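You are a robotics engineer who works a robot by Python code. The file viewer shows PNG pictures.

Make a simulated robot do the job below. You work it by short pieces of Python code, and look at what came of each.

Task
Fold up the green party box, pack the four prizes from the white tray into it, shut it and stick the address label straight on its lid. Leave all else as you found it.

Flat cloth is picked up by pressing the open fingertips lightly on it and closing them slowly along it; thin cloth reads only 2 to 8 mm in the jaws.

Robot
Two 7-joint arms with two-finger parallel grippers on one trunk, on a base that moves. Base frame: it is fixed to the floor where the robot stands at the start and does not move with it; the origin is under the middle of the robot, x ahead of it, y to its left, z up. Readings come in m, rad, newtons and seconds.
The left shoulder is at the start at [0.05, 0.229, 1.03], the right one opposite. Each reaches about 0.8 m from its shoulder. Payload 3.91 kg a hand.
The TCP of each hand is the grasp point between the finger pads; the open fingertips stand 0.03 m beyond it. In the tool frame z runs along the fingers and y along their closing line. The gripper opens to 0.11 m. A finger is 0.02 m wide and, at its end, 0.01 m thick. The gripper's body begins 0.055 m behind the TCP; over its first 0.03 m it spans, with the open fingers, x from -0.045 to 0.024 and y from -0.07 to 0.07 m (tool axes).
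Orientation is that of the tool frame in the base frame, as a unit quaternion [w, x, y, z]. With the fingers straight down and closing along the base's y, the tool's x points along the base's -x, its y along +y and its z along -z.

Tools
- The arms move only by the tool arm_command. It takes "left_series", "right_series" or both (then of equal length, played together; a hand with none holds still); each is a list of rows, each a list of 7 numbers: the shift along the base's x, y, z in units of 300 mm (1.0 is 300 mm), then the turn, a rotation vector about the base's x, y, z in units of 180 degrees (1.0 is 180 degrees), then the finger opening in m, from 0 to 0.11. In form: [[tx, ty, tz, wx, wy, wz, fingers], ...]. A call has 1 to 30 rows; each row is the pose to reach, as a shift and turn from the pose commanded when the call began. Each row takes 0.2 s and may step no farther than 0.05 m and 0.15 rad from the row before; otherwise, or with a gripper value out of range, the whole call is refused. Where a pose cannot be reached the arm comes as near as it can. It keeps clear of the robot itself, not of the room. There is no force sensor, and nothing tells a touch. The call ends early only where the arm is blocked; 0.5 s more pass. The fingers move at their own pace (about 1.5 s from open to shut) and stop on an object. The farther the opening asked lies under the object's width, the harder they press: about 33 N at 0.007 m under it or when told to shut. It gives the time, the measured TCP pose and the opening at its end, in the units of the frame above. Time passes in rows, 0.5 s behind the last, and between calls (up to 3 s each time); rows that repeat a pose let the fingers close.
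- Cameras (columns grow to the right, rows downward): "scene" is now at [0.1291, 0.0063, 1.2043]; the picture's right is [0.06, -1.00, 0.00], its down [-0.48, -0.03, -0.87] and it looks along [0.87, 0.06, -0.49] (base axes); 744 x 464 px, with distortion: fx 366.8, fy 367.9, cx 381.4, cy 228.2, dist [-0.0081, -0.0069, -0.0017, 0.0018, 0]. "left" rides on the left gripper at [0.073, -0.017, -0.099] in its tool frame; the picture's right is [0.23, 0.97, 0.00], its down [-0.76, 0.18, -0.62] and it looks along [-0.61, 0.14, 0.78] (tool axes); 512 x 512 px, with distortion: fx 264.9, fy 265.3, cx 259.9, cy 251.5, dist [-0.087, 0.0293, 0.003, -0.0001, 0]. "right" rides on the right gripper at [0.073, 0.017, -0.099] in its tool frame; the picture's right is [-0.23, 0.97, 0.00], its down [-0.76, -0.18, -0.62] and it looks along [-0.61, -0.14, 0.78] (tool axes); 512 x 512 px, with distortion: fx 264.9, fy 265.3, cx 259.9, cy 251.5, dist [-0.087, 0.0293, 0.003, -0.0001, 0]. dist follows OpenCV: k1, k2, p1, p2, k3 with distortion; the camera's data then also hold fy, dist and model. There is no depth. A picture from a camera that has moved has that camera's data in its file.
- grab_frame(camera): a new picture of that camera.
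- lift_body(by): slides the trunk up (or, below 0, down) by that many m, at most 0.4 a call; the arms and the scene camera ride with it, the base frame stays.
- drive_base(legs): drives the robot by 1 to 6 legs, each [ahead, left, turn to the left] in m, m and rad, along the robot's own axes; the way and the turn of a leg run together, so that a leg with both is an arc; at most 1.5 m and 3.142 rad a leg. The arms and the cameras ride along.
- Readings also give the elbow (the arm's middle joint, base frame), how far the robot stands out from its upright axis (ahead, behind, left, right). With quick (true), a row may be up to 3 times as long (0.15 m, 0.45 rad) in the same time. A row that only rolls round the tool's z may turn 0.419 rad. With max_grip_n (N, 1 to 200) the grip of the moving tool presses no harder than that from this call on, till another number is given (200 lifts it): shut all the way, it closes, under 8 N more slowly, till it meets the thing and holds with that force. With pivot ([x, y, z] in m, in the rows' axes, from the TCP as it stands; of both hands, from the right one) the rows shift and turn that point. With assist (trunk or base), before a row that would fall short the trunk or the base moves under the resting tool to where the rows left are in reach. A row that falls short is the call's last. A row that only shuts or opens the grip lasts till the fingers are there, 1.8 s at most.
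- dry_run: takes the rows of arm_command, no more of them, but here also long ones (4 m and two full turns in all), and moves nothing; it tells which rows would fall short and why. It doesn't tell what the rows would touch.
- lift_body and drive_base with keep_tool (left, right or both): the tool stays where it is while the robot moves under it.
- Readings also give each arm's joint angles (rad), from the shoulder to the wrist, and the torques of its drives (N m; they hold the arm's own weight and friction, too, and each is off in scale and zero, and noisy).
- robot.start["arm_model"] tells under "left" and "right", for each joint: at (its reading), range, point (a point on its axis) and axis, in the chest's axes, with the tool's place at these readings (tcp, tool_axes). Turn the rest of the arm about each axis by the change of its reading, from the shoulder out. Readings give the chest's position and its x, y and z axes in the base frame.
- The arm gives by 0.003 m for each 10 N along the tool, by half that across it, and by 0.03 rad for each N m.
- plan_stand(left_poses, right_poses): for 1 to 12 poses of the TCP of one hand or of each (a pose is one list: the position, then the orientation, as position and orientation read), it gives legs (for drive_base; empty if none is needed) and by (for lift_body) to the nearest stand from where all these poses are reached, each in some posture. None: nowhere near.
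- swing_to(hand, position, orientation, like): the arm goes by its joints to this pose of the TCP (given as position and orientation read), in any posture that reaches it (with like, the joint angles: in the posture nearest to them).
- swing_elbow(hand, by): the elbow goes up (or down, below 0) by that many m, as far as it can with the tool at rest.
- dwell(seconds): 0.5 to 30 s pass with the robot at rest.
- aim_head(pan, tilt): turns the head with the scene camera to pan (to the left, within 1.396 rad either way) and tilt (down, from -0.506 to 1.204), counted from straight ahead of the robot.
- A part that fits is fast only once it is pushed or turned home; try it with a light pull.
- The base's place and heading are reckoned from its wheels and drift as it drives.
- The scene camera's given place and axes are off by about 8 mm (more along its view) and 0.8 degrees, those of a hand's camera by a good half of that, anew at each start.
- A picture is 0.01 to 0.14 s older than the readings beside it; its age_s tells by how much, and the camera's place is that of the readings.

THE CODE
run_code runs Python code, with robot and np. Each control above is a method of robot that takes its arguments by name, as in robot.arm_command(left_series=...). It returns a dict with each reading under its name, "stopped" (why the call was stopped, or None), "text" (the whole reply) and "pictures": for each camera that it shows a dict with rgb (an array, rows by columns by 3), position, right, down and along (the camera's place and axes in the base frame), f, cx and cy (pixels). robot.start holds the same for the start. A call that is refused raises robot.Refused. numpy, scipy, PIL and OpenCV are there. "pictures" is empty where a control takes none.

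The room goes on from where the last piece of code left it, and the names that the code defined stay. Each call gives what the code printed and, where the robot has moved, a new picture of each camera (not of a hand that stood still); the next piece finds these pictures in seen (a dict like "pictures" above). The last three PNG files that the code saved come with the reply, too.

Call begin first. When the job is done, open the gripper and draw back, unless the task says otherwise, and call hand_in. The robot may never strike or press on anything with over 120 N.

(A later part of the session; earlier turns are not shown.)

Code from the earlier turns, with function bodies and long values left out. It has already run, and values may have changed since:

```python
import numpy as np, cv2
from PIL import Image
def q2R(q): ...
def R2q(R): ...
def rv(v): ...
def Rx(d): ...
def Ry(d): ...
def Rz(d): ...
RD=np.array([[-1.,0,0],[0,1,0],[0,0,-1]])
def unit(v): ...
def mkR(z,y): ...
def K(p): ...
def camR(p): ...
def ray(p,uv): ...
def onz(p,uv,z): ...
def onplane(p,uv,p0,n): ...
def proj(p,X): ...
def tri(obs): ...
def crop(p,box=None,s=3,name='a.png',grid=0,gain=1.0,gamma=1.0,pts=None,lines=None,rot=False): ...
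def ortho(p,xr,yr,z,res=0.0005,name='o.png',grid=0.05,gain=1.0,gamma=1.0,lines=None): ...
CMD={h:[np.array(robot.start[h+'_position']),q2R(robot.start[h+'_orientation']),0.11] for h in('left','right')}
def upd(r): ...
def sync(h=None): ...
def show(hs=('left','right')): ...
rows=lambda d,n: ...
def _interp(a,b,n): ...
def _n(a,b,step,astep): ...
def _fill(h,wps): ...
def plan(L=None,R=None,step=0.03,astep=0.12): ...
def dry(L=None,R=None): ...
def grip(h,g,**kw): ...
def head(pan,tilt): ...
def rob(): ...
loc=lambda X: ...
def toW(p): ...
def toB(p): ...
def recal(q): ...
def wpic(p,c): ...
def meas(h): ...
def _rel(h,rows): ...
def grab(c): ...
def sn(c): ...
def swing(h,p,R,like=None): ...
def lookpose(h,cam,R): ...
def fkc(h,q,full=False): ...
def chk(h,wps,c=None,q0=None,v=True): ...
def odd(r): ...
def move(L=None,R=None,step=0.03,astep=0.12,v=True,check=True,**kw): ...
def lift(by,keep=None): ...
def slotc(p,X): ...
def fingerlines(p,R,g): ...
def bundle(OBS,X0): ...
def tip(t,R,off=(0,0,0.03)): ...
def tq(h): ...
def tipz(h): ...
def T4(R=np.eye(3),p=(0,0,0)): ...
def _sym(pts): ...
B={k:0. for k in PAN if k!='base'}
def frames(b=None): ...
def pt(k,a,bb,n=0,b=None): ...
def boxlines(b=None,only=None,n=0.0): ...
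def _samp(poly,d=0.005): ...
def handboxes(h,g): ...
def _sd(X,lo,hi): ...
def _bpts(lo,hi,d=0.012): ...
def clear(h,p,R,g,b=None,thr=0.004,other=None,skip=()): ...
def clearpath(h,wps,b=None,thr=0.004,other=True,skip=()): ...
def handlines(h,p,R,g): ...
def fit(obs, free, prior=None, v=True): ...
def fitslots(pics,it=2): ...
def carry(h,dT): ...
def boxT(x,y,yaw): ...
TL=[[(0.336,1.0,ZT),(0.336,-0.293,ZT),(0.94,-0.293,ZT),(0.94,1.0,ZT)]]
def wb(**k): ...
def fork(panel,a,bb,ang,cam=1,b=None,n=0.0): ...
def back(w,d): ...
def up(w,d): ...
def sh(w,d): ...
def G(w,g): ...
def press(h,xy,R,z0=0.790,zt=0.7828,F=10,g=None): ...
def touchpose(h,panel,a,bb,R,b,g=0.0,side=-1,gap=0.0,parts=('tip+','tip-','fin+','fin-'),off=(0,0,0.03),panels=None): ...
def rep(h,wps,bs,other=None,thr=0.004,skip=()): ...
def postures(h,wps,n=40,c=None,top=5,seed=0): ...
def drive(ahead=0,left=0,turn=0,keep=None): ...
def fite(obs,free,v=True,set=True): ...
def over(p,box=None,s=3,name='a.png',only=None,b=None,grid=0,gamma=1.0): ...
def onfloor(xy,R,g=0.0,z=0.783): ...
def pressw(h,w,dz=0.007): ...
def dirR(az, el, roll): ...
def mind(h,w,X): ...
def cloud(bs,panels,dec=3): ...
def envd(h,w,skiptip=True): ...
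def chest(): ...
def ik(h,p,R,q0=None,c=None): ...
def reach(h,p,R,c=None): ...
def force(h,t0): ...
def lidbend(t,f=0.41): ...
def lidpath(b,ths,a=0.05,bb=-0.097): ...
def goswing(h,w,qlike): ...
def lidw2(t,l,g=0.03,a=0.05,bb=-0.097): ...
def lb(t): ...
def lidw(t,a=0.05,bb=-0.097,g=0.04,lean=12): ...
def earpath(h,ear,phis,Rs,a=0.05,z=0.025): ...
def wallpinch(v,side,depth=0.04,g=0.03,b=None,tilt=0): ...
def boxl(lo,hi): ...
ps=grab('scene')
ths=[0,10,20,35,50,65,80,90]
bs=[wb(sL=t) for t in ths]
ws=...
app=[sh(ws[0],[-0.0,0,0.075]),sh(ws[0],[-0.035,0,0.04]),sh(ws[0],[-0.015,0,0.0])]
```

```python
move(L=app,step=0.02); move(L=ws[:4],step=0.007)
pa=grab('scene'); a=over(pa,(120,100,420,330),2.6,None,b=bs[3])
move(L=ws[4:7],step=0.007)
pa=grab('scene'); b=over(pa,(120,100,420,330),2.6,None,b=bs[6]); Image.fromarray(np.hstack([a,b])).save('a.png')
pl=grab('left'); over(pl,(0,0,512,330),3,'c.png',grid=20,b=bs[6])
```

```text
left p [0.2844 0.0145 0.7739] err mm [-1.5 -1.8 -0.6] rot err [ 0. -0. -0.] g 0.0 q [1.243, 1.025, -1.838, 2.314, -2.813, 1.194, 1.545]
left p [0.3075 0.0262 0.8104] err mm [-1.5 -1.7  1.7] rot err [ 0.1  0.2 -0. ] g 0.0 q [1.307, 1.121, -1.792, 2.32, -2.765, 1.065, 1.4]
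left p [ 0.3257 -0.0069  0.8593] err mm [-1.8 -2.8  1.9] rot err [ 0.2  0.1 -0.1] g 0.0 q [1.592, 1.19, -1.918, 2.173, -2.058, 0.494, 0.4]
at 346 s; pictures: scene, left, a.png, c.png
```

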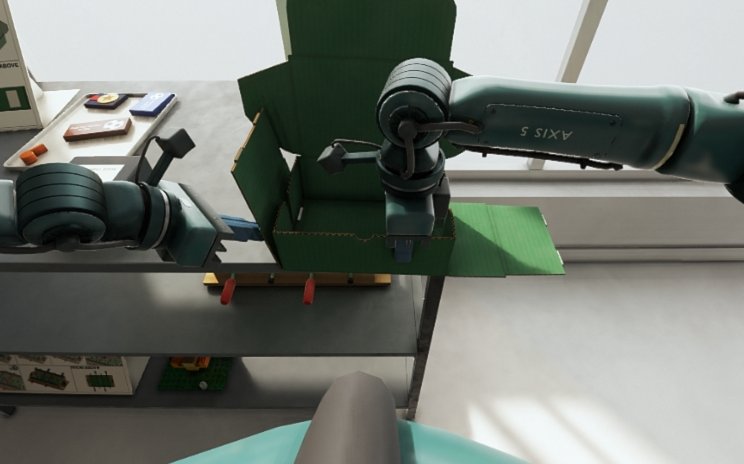

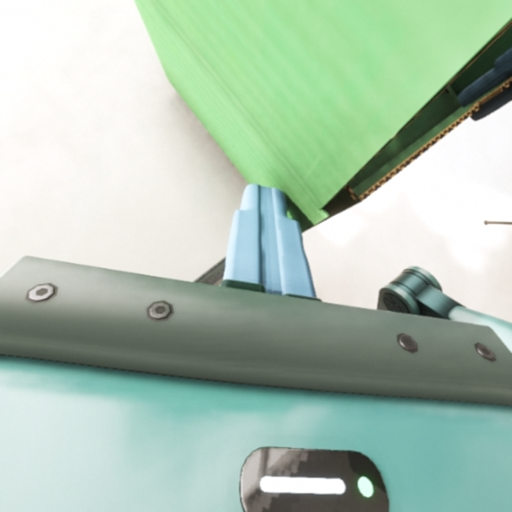

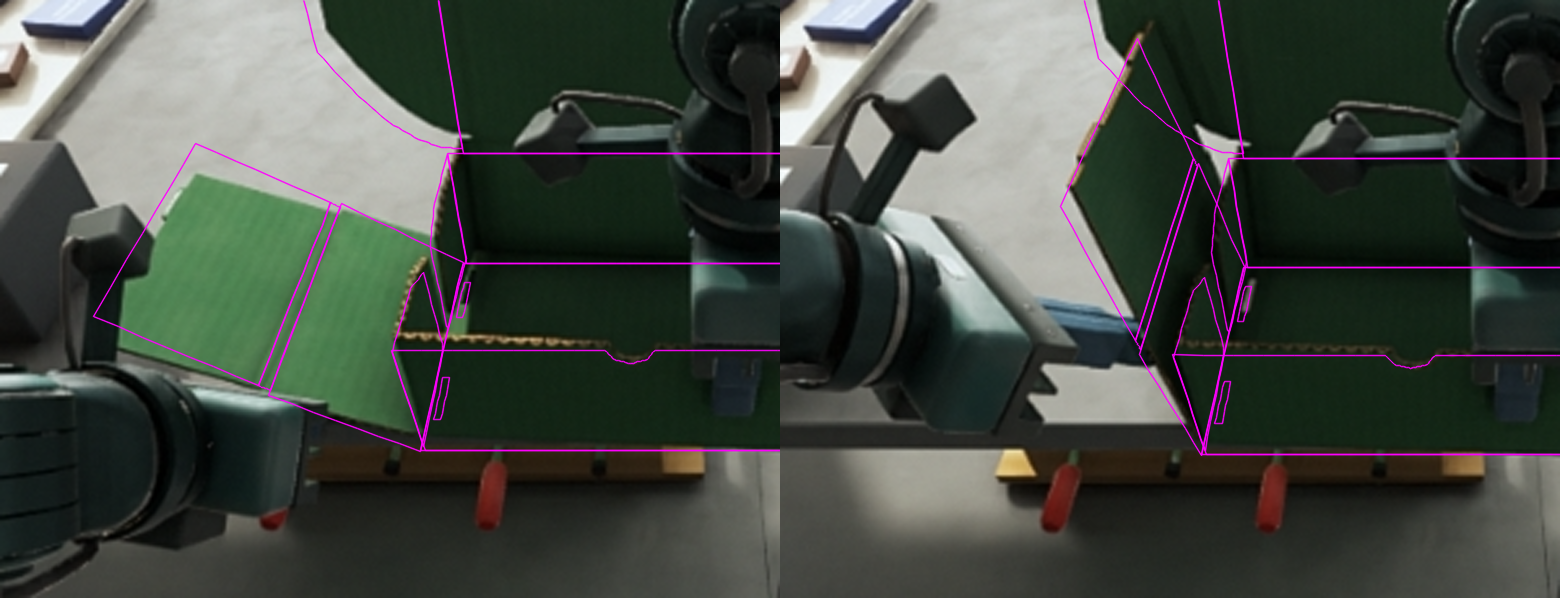

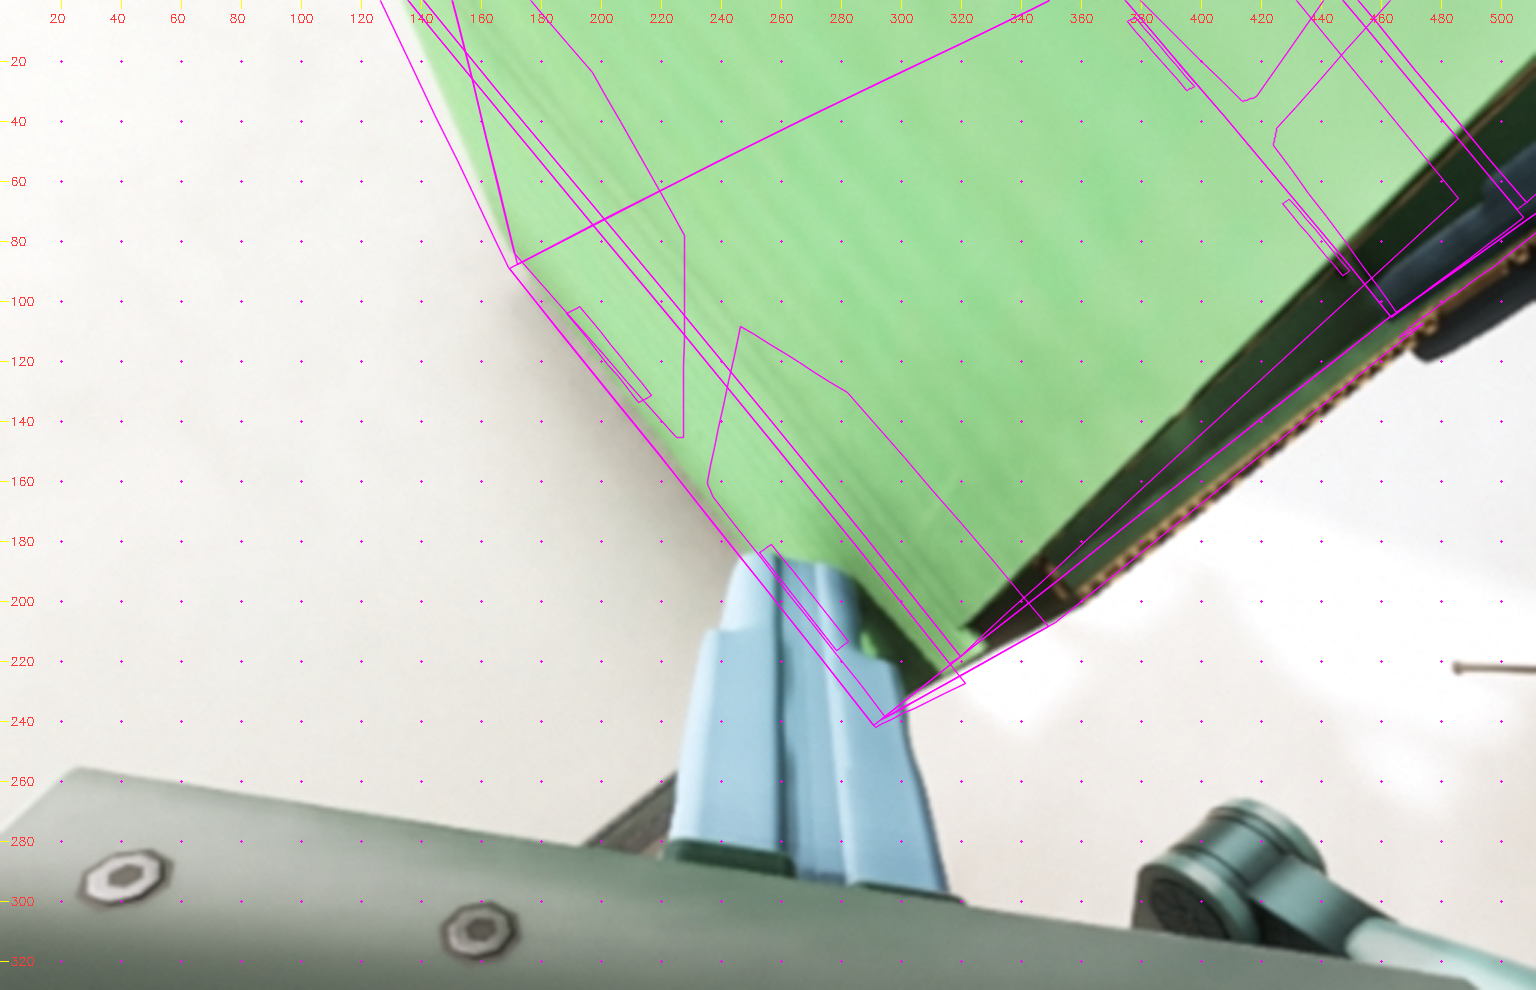

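```python
move(L=[sh(ws[7],[0,0.002,0])],step=0.004)
pa=grab('scene'); a=over(pa,(120,80,420,330),2.6,None,b=bs[7])
move(L=[ws[6],ws[5],ws[4],sh(ws[4],[-0.04,0.02,0.02]),(np.array([0.27,0.10,0.90]),dirR(-45,45,0))],step=0.012)
move(R=[carry('right',boxT(0.425,-0.160,0.3))],step=0.008); B.update(x=0.425,y=-0.160,yaw=0.3,sL=53)
ps=grab('scene'); b=over(ps,(120,80,420,330),2.6,None,grid=20); Image.fromarray(np.hstack([a,b])).save('a.png')
pl=grab('left'); over(pl,(0,0,512,330),3,'c.png',grid=20)
```

```text
left p [ 0.3305 -0.0131  0.8605] err mm [-2.  -1.8 -0.1] rot err [ 0.3 -0.1  0. ] g 0.0 q [1.656, 1.154, -1.983, 2.098, -1.724, 0.431, 0.01]
left p [0.2686 0.0986 0.9012] err mm [-1.4 -1.4  1.2] rot err [-0.1 -0.   0.3] g 0.0 q [1.497, 1.639, -1.656, 2.285, -1.525, 0.672, -0.201]
right p [ 0.3441 -0.212   0.8562] err mm [ 0.1 -0.1  0.8] rot err [-0.3  0.2 -0.1] g 0.0023 q [1.489, 0.326, -1.56, 1.581, -1.689, 1.548, -0.325]
at 353 s; pictures: scene, right, left, a.png, c.png
```

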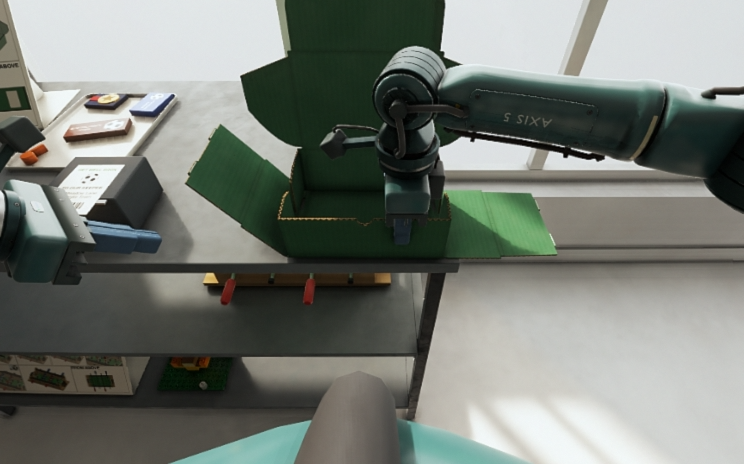

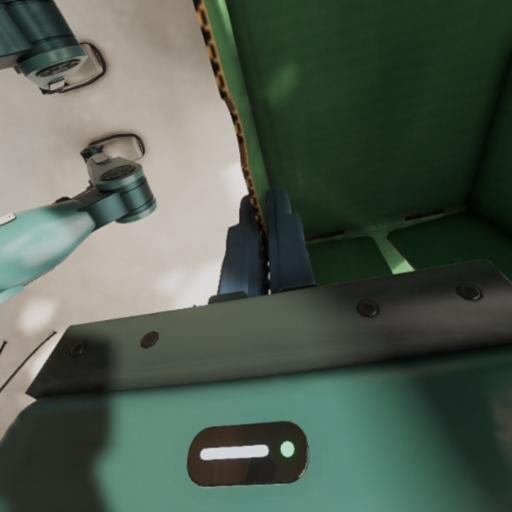

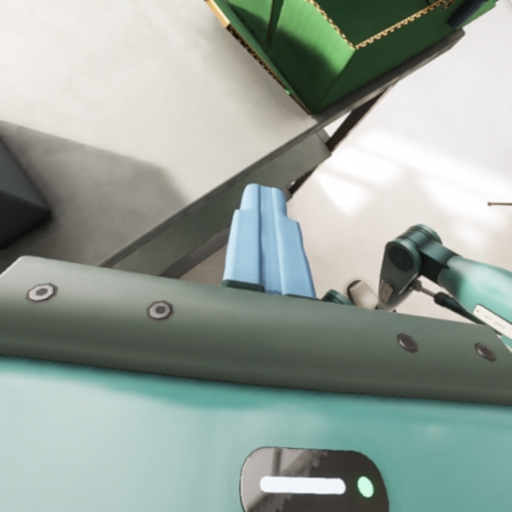

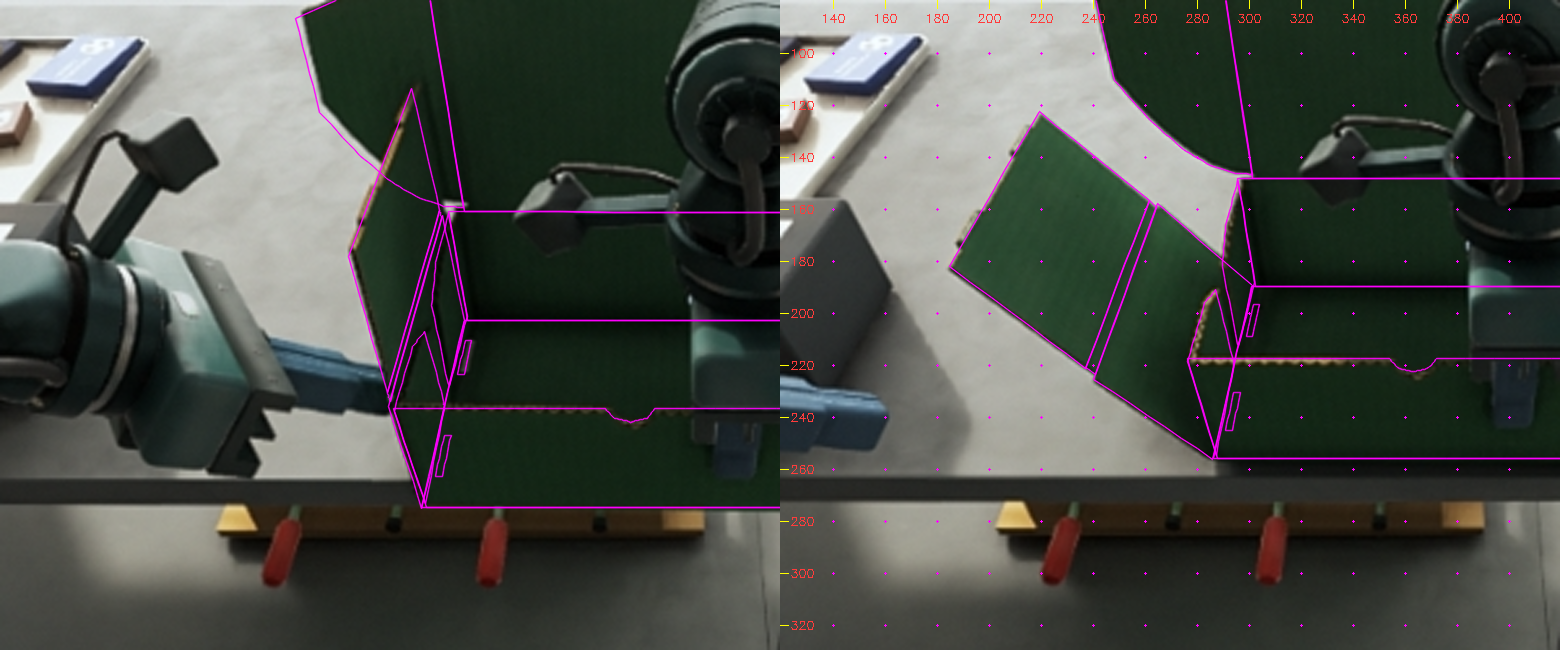

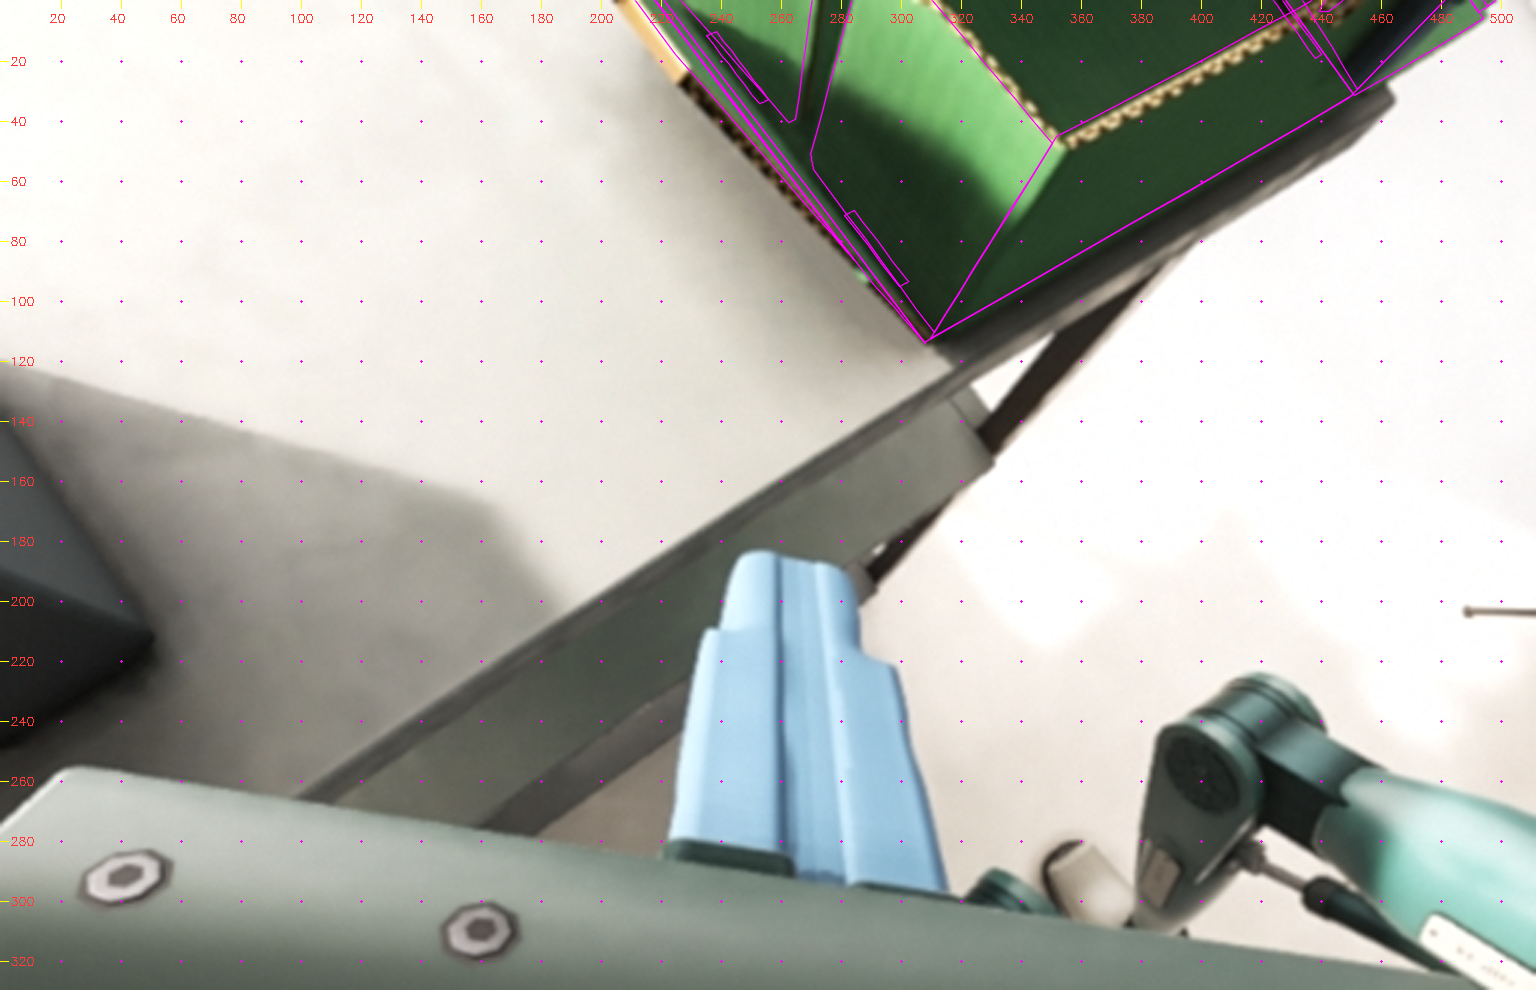

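```python
B.update(x=0.4245,y=-0.1612,sL=52)
grip('right',0.025)
hp=wallpinch(-0.06,1,tilt=-25); 
if hp[1][1,2]<0: hp=wallpinch(-0.06,1,tilt=25)
print(hp[1][:,2],clear('right',*hp))
move(R=[G(hp,0.025)],step=0.01); grip('right',0.0,max_grip_n=60)
def sidestate(sd,th,psi): return wb(**{'s'+sd:th,'t'+sd:psi/2,'i'+sd:psi/2})
def rollpath(h,sd,u=-0.003,a=0.055,gap=0.0005):
    sg=1 if sd=='L' else -1; Fb=frames()['base']; RB=Fb[:3,:3]; inner='-' if sd=='L' else '+'
    Rt=lambda tau: RB@Rx(-sg*tau)@RD
    A=[];Ab=[]
    for th,psi in((50,0),(65,10),(78,20),(90,30),(90,42),(90,54),(90,66),(90,78),(90,90)):
        b=sidestate(sd,th,psi); g=0.072
        A.append(touchpose(h,'i'+sd,a,-sg*u,Rt(32),b,g,parts=('tip'+inner,'fin'+inner),off=(0,-sg*(g/2+0.004),0.03))); Ab.append(b)
    Bp=[];Bb=[]
    for psi in np.arange(95,181,5):
        b=sidestate(sd,90,psi); X=(np.linalg.inv(Fb)@frames(b)['i'+sd]@np.array([a,0,-0.0015,1]))[:3]; X[0]=u
        tau=np.interp(psi,[90,135],[32,0]); so=0.1185+np.interp(psi,[90,105],[0.004,gap])
        g=(so-sg*X[1])/np.cos(np.radians(tau)); R=Rt(tau)
        Bp.append((tip((Fb@np.r_[X,1])[:3],R,(0,-sg*g/2,0.03)),R,g)); Bb.append(b)
    return A,Ab,Bp,Bb
A,Ab,Bp,Bb=rollpath('left','L'); rep('left',A+Bp,Ab+Bb,tuple(CMD['right']),thr=0.007); print([round(w[2],4) for w in Bp])
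res=postures('left',[sh(A[0],[0,0.03,0.08])]+A+Bp,40,top=5)
```

```text
right p [ 0.344  -0.2122  0.8562] err mm [ 0.  -0.3  0.8] rot err [ 0.2  0.1 -0.3] g 0.0245 q [1.487, 0.332, -1.557, 1.587, -1.689, 1.543, -0.326]
[ 0.0294  0.4228 -0.9058] {}
right p [ 0.3442 -0.2358  0.8543] err mm [-2.2 -1.5  1.7] rot err [ 0.4  0.  -0.3] g 0.0245 q [1.312, 0.616, -1.393, 1.726, -1.59, 1.223, -0.524]
right p [ 0.3443 -0.2355  0.8544] err mm [-2.2 -1.2  1.8] rot err [-0.2  0.  -0.3] g 0.0029 q [1.316, 0.611, -1.396, 1.724, -1.593, 1.23, -0.518]
[0.42  0.095 0.861] r0.52  {'tip-:iL': 6.7, 'fin-:iL': 0.0}
[0.42  0.047 0.894] r0.51  {'tip-:iL': 0.2, 'fin-:iL': 0.0}
[0.421 0.005 0.904] r0.50  {'tip-:iL': 0.1}
[ 0.421 -0.036  0.9  ] r0.50  {'tip-:iL': 0.0}
[ 0.421 -0.047  0.893] r0.50  {'tip-:iL': 0.0}
[ 0.421 -0.056  0.884] r0.50  {'tip-:iL': 0.1}
[ 0.421 -0.063  0.873] r0.50  {'tip-:iL': 0.1}
[ 0.421 -0.067  0.863] r0.50  {'tip+:sL': 5.9, 'tip-:iL': 0.0}
[ 0.421 -0.07   0.851] r0.50  {'tip+:eFL': 5.6, 'tip+:eBL': 7.0, 'tip+:sL': 3.7, 'tip-:iL': 0.1}
[ 0.421 -0.072  0.849] r0.50  {'tip+:eFL': 4.8, 'tip+:eBL': 6.1, 'tip+:sL': 2.9, 'tip-:iL': 0.0}
[ 0.421 -0.072  0.847] r0.50  {'tip+:eFL': 3.5, 'tip+:eBL': 5.0, 'tip+:sL': 1.7, 'tip-:iL': -0.0}
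[ 0.421 -0.072  0.845] r0.50  {'tip+:eFL': 2.4, 'tip+:eBL': 4.0, 'tip+:sL': 0.5, 'tip-:iL': -0.0}
[ 0.421 -0.072  0.842] r0.50  {'tip+:eFL': 2.4, 'tip+:eBL': 4.0, 'tip+:sL': 0.5, 'tip-:iL': -0.0}
[ 0.421 -0.071  0.84 ] r0.50  {'tip+:eFL': 2.4, 'tip+:eBL': 3.9, 'tip+:sL': 0.5, 'fin+:sL': 6.0, 'tip-:iL': 0.0}
[ 0.421 -0.07   0.837] r0.50  {'tip+:eFL': 2.4, 'fin+:eFL': 6.5, 'tip+:eBL': 3.9, 'tip+:sL': 0.6, 'fin+:sL': 4.6, 'fin+:tL': 6.7, 'tip-:iL': -0.0}
[ 0.421 -0.069  0.835] r0.50  {'tip+:eFL': 2.4, 'fin+:eFL': 5.2, 'tip+:eBL': 3.9, 'fin+:eBL': 6.6, 'tip+:sL': 0.6, 'fin+:sL': 3.3, 'fin+:tL': 4.7, 'tip-:iL': -0.0}
[ 0.421 -0.067  0.832] r0.51  {'tip+:eFL': 2.4, 'fin+:eFL': 3.8, 'tip+:eBL': 3.9, 'fin+:eBL': 5.2, 'tip+:sL': 0.6, 'fin+:sL': 1.9, 'fin+:tL': 2.7, 'tip-:iL': -0.0}
[ 0.421 -0.066  0.83 ] r0.51  {'tip+:eFL': 2.4, 'fin+:eFL': 2.4, 'tip+:eBL': 3.8, 'fin+:eBL': 3.9, 'tip+:sL': 0.5, 'fin+:sL': 0.5, 'fin+:tL': 0.5, 'fin+:iL': 6.0, 'tip-:iL': -0.0}
[ 0.421 -0.064  0.826] r0.51  {'tip+:eFL': 2.4, 'fin+:eFL': 2.4, 'tip+:eBL': 3.8, 'fin+:eBL': 3.8, 'tip+:sL': 0.5, 'fin+:sL': 0.5, 'fin+:tL': 0.5, 'fin+:iL': 6.1, 'tip-:iL': 0.0}
[ 0.421 -0.062  0.823] r0.51  {'tip+:eFL': 2.4, 'fin+:eFL': 2.4, 'tip+:eBL': 3.7, 'fin+:eBL': 3.8, 'tip+:sL': 0.5, 'fin+:sL': 0.5, 'fin+:tL': 0.5, 'fin+:iL': 6.2, 'tip-:iL': 0.0}
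[ 0.421 -0.061  0.82 ] r0.51  {'tip+:eFL': 2.4, 'fin+:eFL': 2.4, 'tip+:eBL': 3.7, 'fin+:eBL': 3.7, 'tip+:sL': 0.5, 'fin+:sL': 0.5, 'fin+:tL': 0.5, 'fin+:iL': 6.3, 'tip-:iL': 0.0}
[ 0.421 -0.058  0.818] r0.51  {'tip+:eFL': 2.4, 'fin+:eFL': 2.4, 'tip+:eBL': 3.7, 'fin+:eBL': 3.7, 'tip+:sL': 0.5, 'fin+:sL': 0.5, 'fin+:tL': 0.5, 'fin+:iL': 6.4, 'tip-:iL': -0.0}
[ 0.421 -0.056  0.815] r0.51  {'tip+:eFL': 2.4, 'fin+:eFL': 2.4, 'tip+:eBL': 3.6, 'fin+:eBL': 3.7, 'tip+:sL': 0.5, 'fin+:sL': 0.5, 'fin+:tL': 0.5, 'fin+:iL': 6.4, 'tip-:iL': 0.0}
[ 0.421 -0.054  0.814] r0.51  {'tip+:eFL': 2.4, 'fin+:eFL': 2.4, 'tip+:eBL': 3.6, 'fin+:eBL': 3.6, 'tip+:sL': 0.5, 'fin+:sL': 0.5, 'fin+:tL': 0.5, 'fin+:iL': 6.4, 'tip-:iL': 0.0, 'fin-:iL': 5.8}
[ 0.421 -0.052  0.812] r0.51  {'tip+:eFL': 2.4, 'fin+:eFL': 2.4, 'tip+:eBL': 3.6, 'fin+:eBL': 3.6, 'tip+:sL': 0.5, 'fin+:sL': 0.5, 'fin+:tL': 0.5, 'fin+:iL': 6.5, 'tip-:iL': -0.0, 'fin-:iL': 4.1}
[ 0.421 -0.049  0.811] r0.51  {'tip+:eFL': 2.4, 'fin+:eFL': 2.4, 'tip+:eBL': 3.6, 'fin+:eBL': 3.6, 'tip+:sL': 0.5, 'fin+:sL': 0.5, 'fin+:tL': 0.5, 'fin-:tL': 4.8, 'fin+:iL': 6.5, 'tip-:iL': -0.0, 'fin-:iL': 2.2}
[ 0.421 -0.047  0.81 ] r0.51  {'tip+:eFL': 2.4, 'fin+:eFL': 2.4, 'tip-:eFL': 4.1, 'fin-:eFL': 4.1, 'tip+:eBL': 3.6, 'fin+:eBL': 3.6, 'tip-:eBL': 2.9, 'fin-:eBL': 2.9, 'tip+:sL': 0.5, 'fin+:sL': 0.5, 'tip-:sL': 6.0, 'fin-:sL': 6.0, 'fin+:tL': 0.5, 'fin-:tL': 0.0, 'tip+:iL': 6.5, 'fin+:iL': 6.5, 'tip-:iL': 0.0, 'fin-:iL': 0.0}
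q [ 1.65  0.44 -1.85  1.32 -1.44  1.35 -2.28]
[np.float64(0.0724), np.float64(0.0686), np.float64(0.0647), np.float64(0.0621), np.float64(0.0594), np.float64(0.0566), np.float64(0.0536), np.float64(0.0506), np.float64(0.0475), np.float64(0.0441), np.float64(0.0405), np.float64(0.0366), np.float64(0.0325), np.float64(0.0281), np.float64(0.0236), np.float64(0.019), np.float64(0.0143), np.float64(0.0095)]
margin 0.50 [ 1.78  0.94 -1.75  1.16  2.23 -1.49  0.21] -> [ 1.77  0.39 -2.06  1.32  1.87 -1.23  0.84] elbow [0.12 0.29 1.11] 1.08
margin 0.32 [ 1.41  0.9  -1.11  1.16  1.89 -1.69  0.32] -> [ 1.43  0.46 -1.48  1.32  1.44 -1.56  0.87] elbow [0.13 0.28 1.05] 1.01
margin 0.28 [ 1.37  0.89 -1.02  1.16  1.84 -1.72  0.33] -> [ 1.38  0.45 -1.4   1.32  1.38 -1.61  0.86] elbow [0.13 0.28 1.04] 0.99
margin 0.25 [ 1.33  0.87 -0.94  1.16  1.79 -1.75  0.33] -> [ 1.34  0.44 -1.34  1.32  1.34 -1.64  0.85] elbow [0.13 0.28 1.04] 0.98
margin 0.24 [ 1.94  0.91 -2.04  1.16  2.4  -1.41  0.14] -> [ 1.91  0.3  -2.32  1.32  2.11 -1.08  0.76] elbow [0.12 0.28 1.14] 1.11
at 356 s; pictures: scene, right
```

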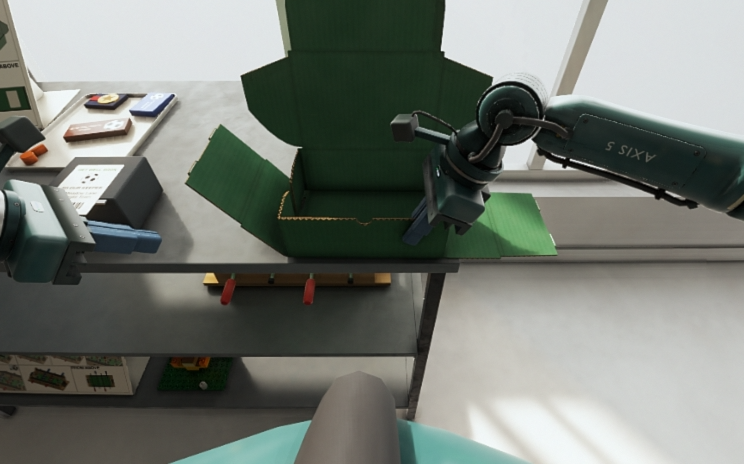

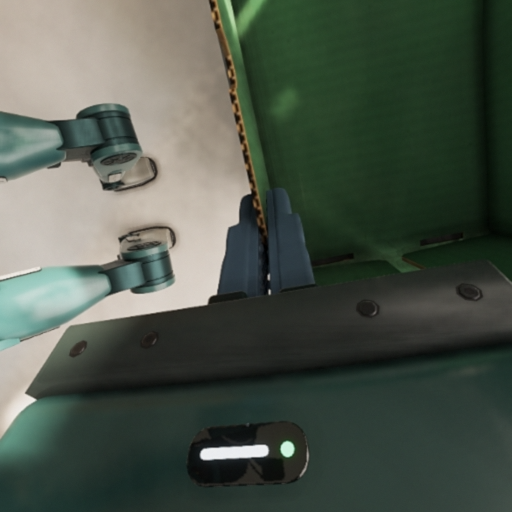

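```python
move(L=[(np.array([0.32,0.22,1.05]),None,0.072)])
goswing('left',(np.array([0.33,0.22,1.05]),A[0][1]),[1.7,1.3,-1.4,1.5,2.05,-1.6,0.25])
app=[sh(A[0],[0,0.04,0.09]),sh(A[0],[0,0.012,-0.004])]; clearpath('left',app,thr=0.006); dry(L=app+A+Bp[::3])
move(L=app,step=0.02); move(L=A[:4],step=0.007)
pa=grab('scene'); a=over(pa,(160,60,420,300),3,None,b=Ab[3]); pb=grab('left'); over(pb,(0,0,512,330),2.5,'c.png',b=Ab[3],gamma=0.8)
Image.fromarray(a).save('a.png')
```

```text
left p [0.3174 0.222  1.0542] err mm [-2.6  2.   4.2] rot err [0.3 0.  0.1] g 0.0724 q [1.691, 1.576, -1.326, 1.787, -1.091, 1.251, -0.546]
ik [ 1.76  1.22 -1.39  1.33  2.12 -1.82  0.3 ] 0.0
left p [0.3306 0.2183 1.0501] err mm [ 0.6 -1.7  0.1] rot err [ 0.1  0.1 -0.3] g 0.0724 q [1.686, 1.22, -1.297, 1.34, 2.094, -1.831, 0.309]
left clear: {}
every row is in reach
left p [0.4217 0.1231 0.8828] err mm [ 1.6 -0.2  0.8] rot err [ 0.1 -0.  -0.2] g 0.0724 q [1.398, 0.927, -1.391, 1.199, 2.0, -1.431, 0.23]
left p [ 0.4215 -0.0199  0.9252] err mm [ 0.8 -0.2 -0.1] rot err [ 0.1 -0.  -0.2] g 0.0718 q [1.489, 0.74, -1.414, 1.384, 1.943, -1.328, 0.607]
at 372 s; pictures: scene, left, c.png, a.png
```

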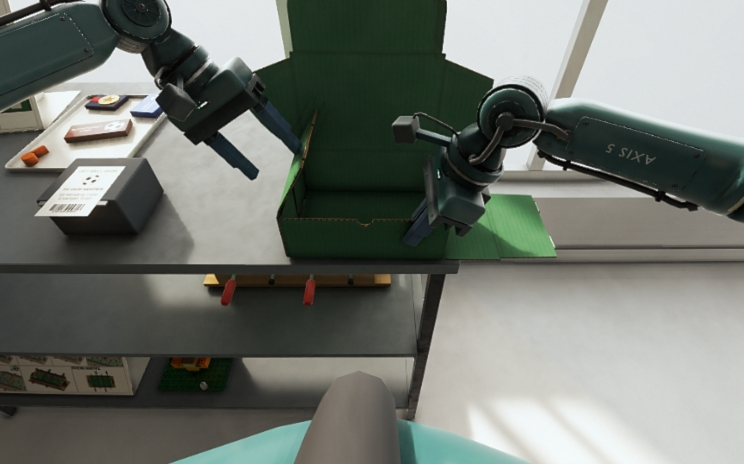

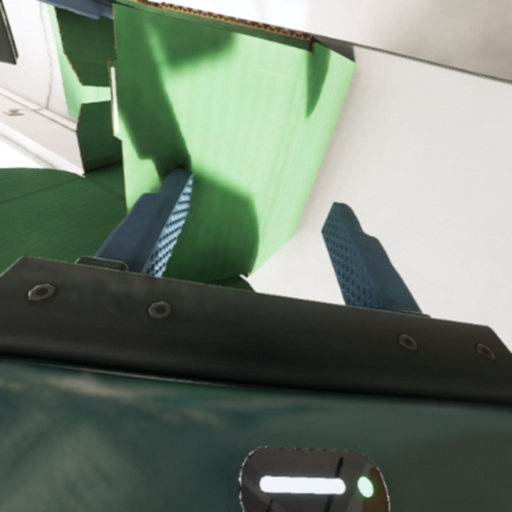

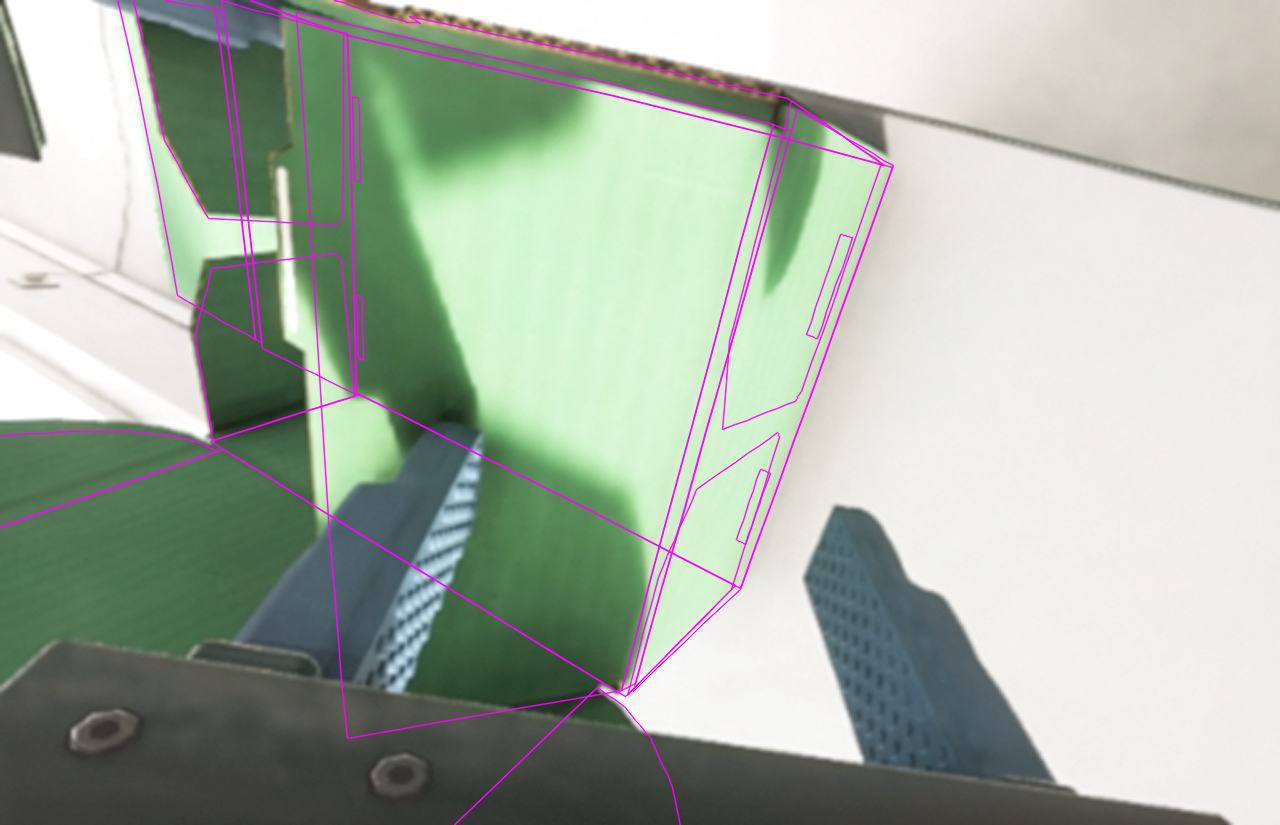

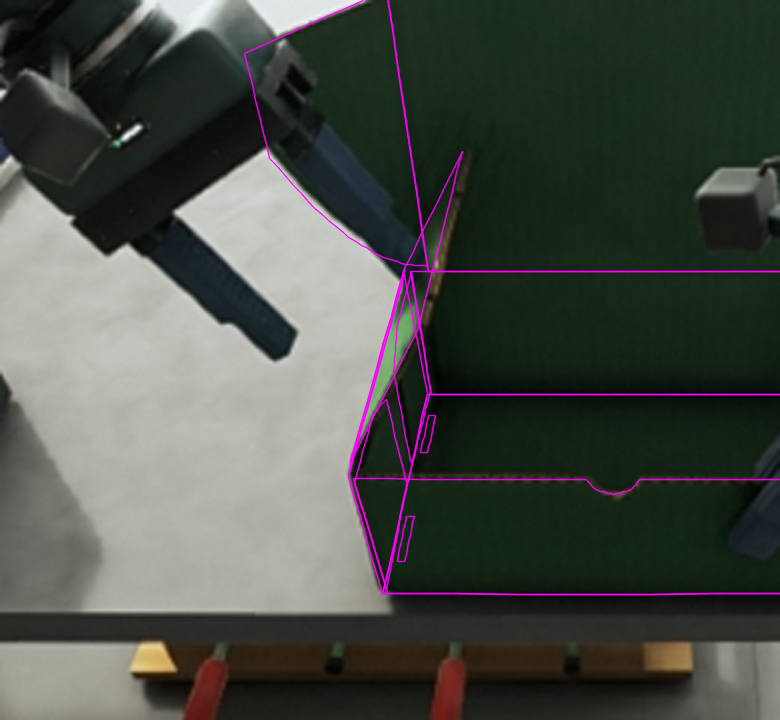

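```python
move(L=A[4:],step=0.006)
pa=grab('scene'); over(pa,(160,60,420,300),3,'a.png',b=Ab[-1],gamma=0.7); pb=grab('left'); over(pb,(0,0,512,330),3,'c.png',b=Ab[-1],gamma=0.9,grid=20,only=['base','sL','tL','iL','front','back'])
```

```text
left p [ 0.4215 -0.0539  0.8782] err mm [ 0.5 -0.3  1.7] rot err [-0.1  0.1  0.1] g 0.0724 q [1.405, 0.672, -1.433, 1.379, 1.88, -1.225, 0.634]
at 375 s; pictures: scene, left, a.png, c.png
```

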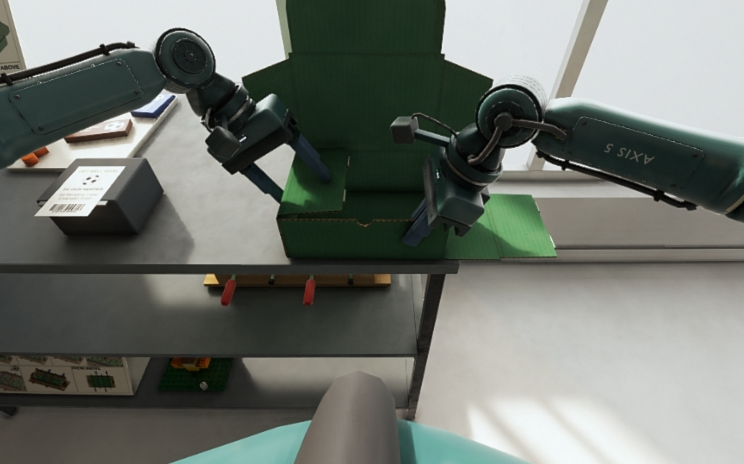

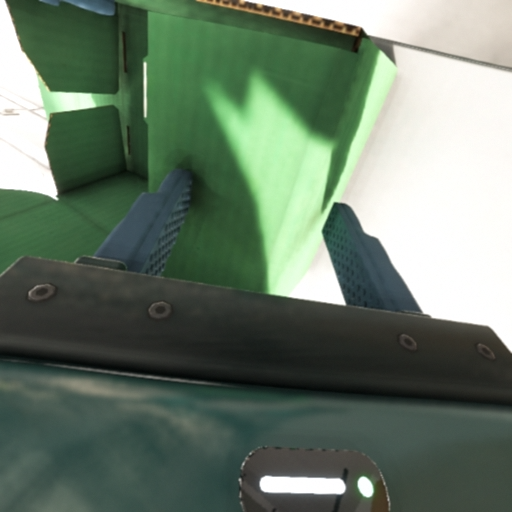

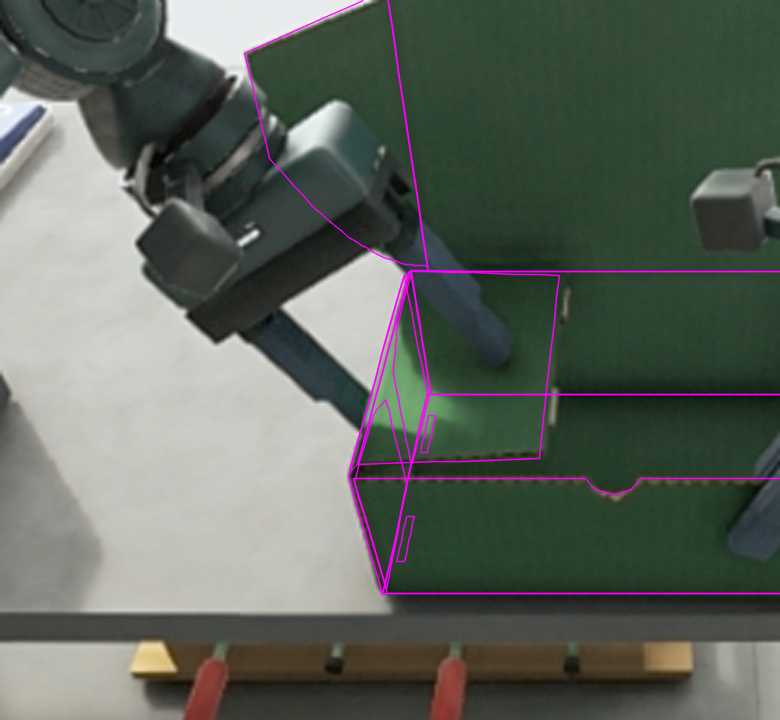

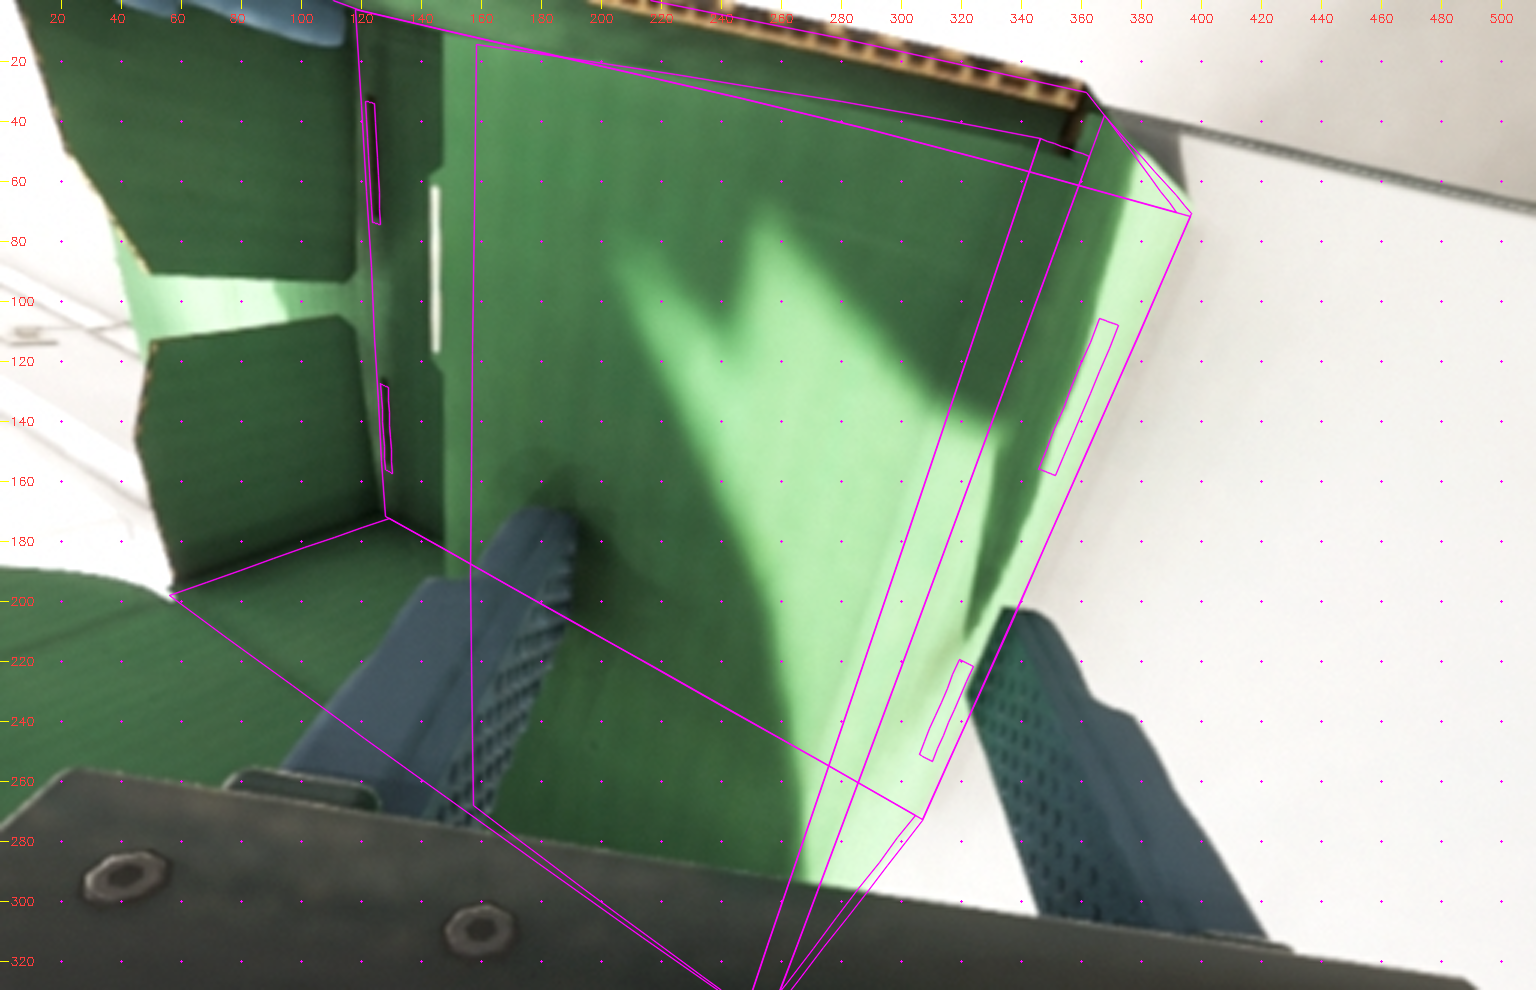

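```python
def lagged(ws,g0):
    out=[]; gp=g0; gq=g0
    for w in ws:
        out.append((w[0],w[1],gp))
        if gq-w[2]>=0.0031: gq=w[2]
        gp=gq
    out.append((ws[-1][0],ws[-1][1],gp)); return out
move(L=lagged(Bp[:9],0.072),step=0.01,max_grip_n=25)
pa=grab('scene'); over(pa,(160,60,420,300),3,'a.png',b=Bb[8],gamma=0.7); pb=grab('left'); over(pb,(0,0,512,330),3,'c.png',b=Bb[8],gamma=0.9,grid=20,only=['base','sL','tL','iL','front','back'])
```

```text
left p [ 0.4222 -0.0657  0.8611] err mm [1.2 0.2 1.1] rot err [-0.1 -0.1  0.2] g 0.0478 q [1.571, 0.415, -1.67, 1.306, 1.597, -1.471, 0.901]
at 377 s; pictures: scene, left, a.png, c.png
```

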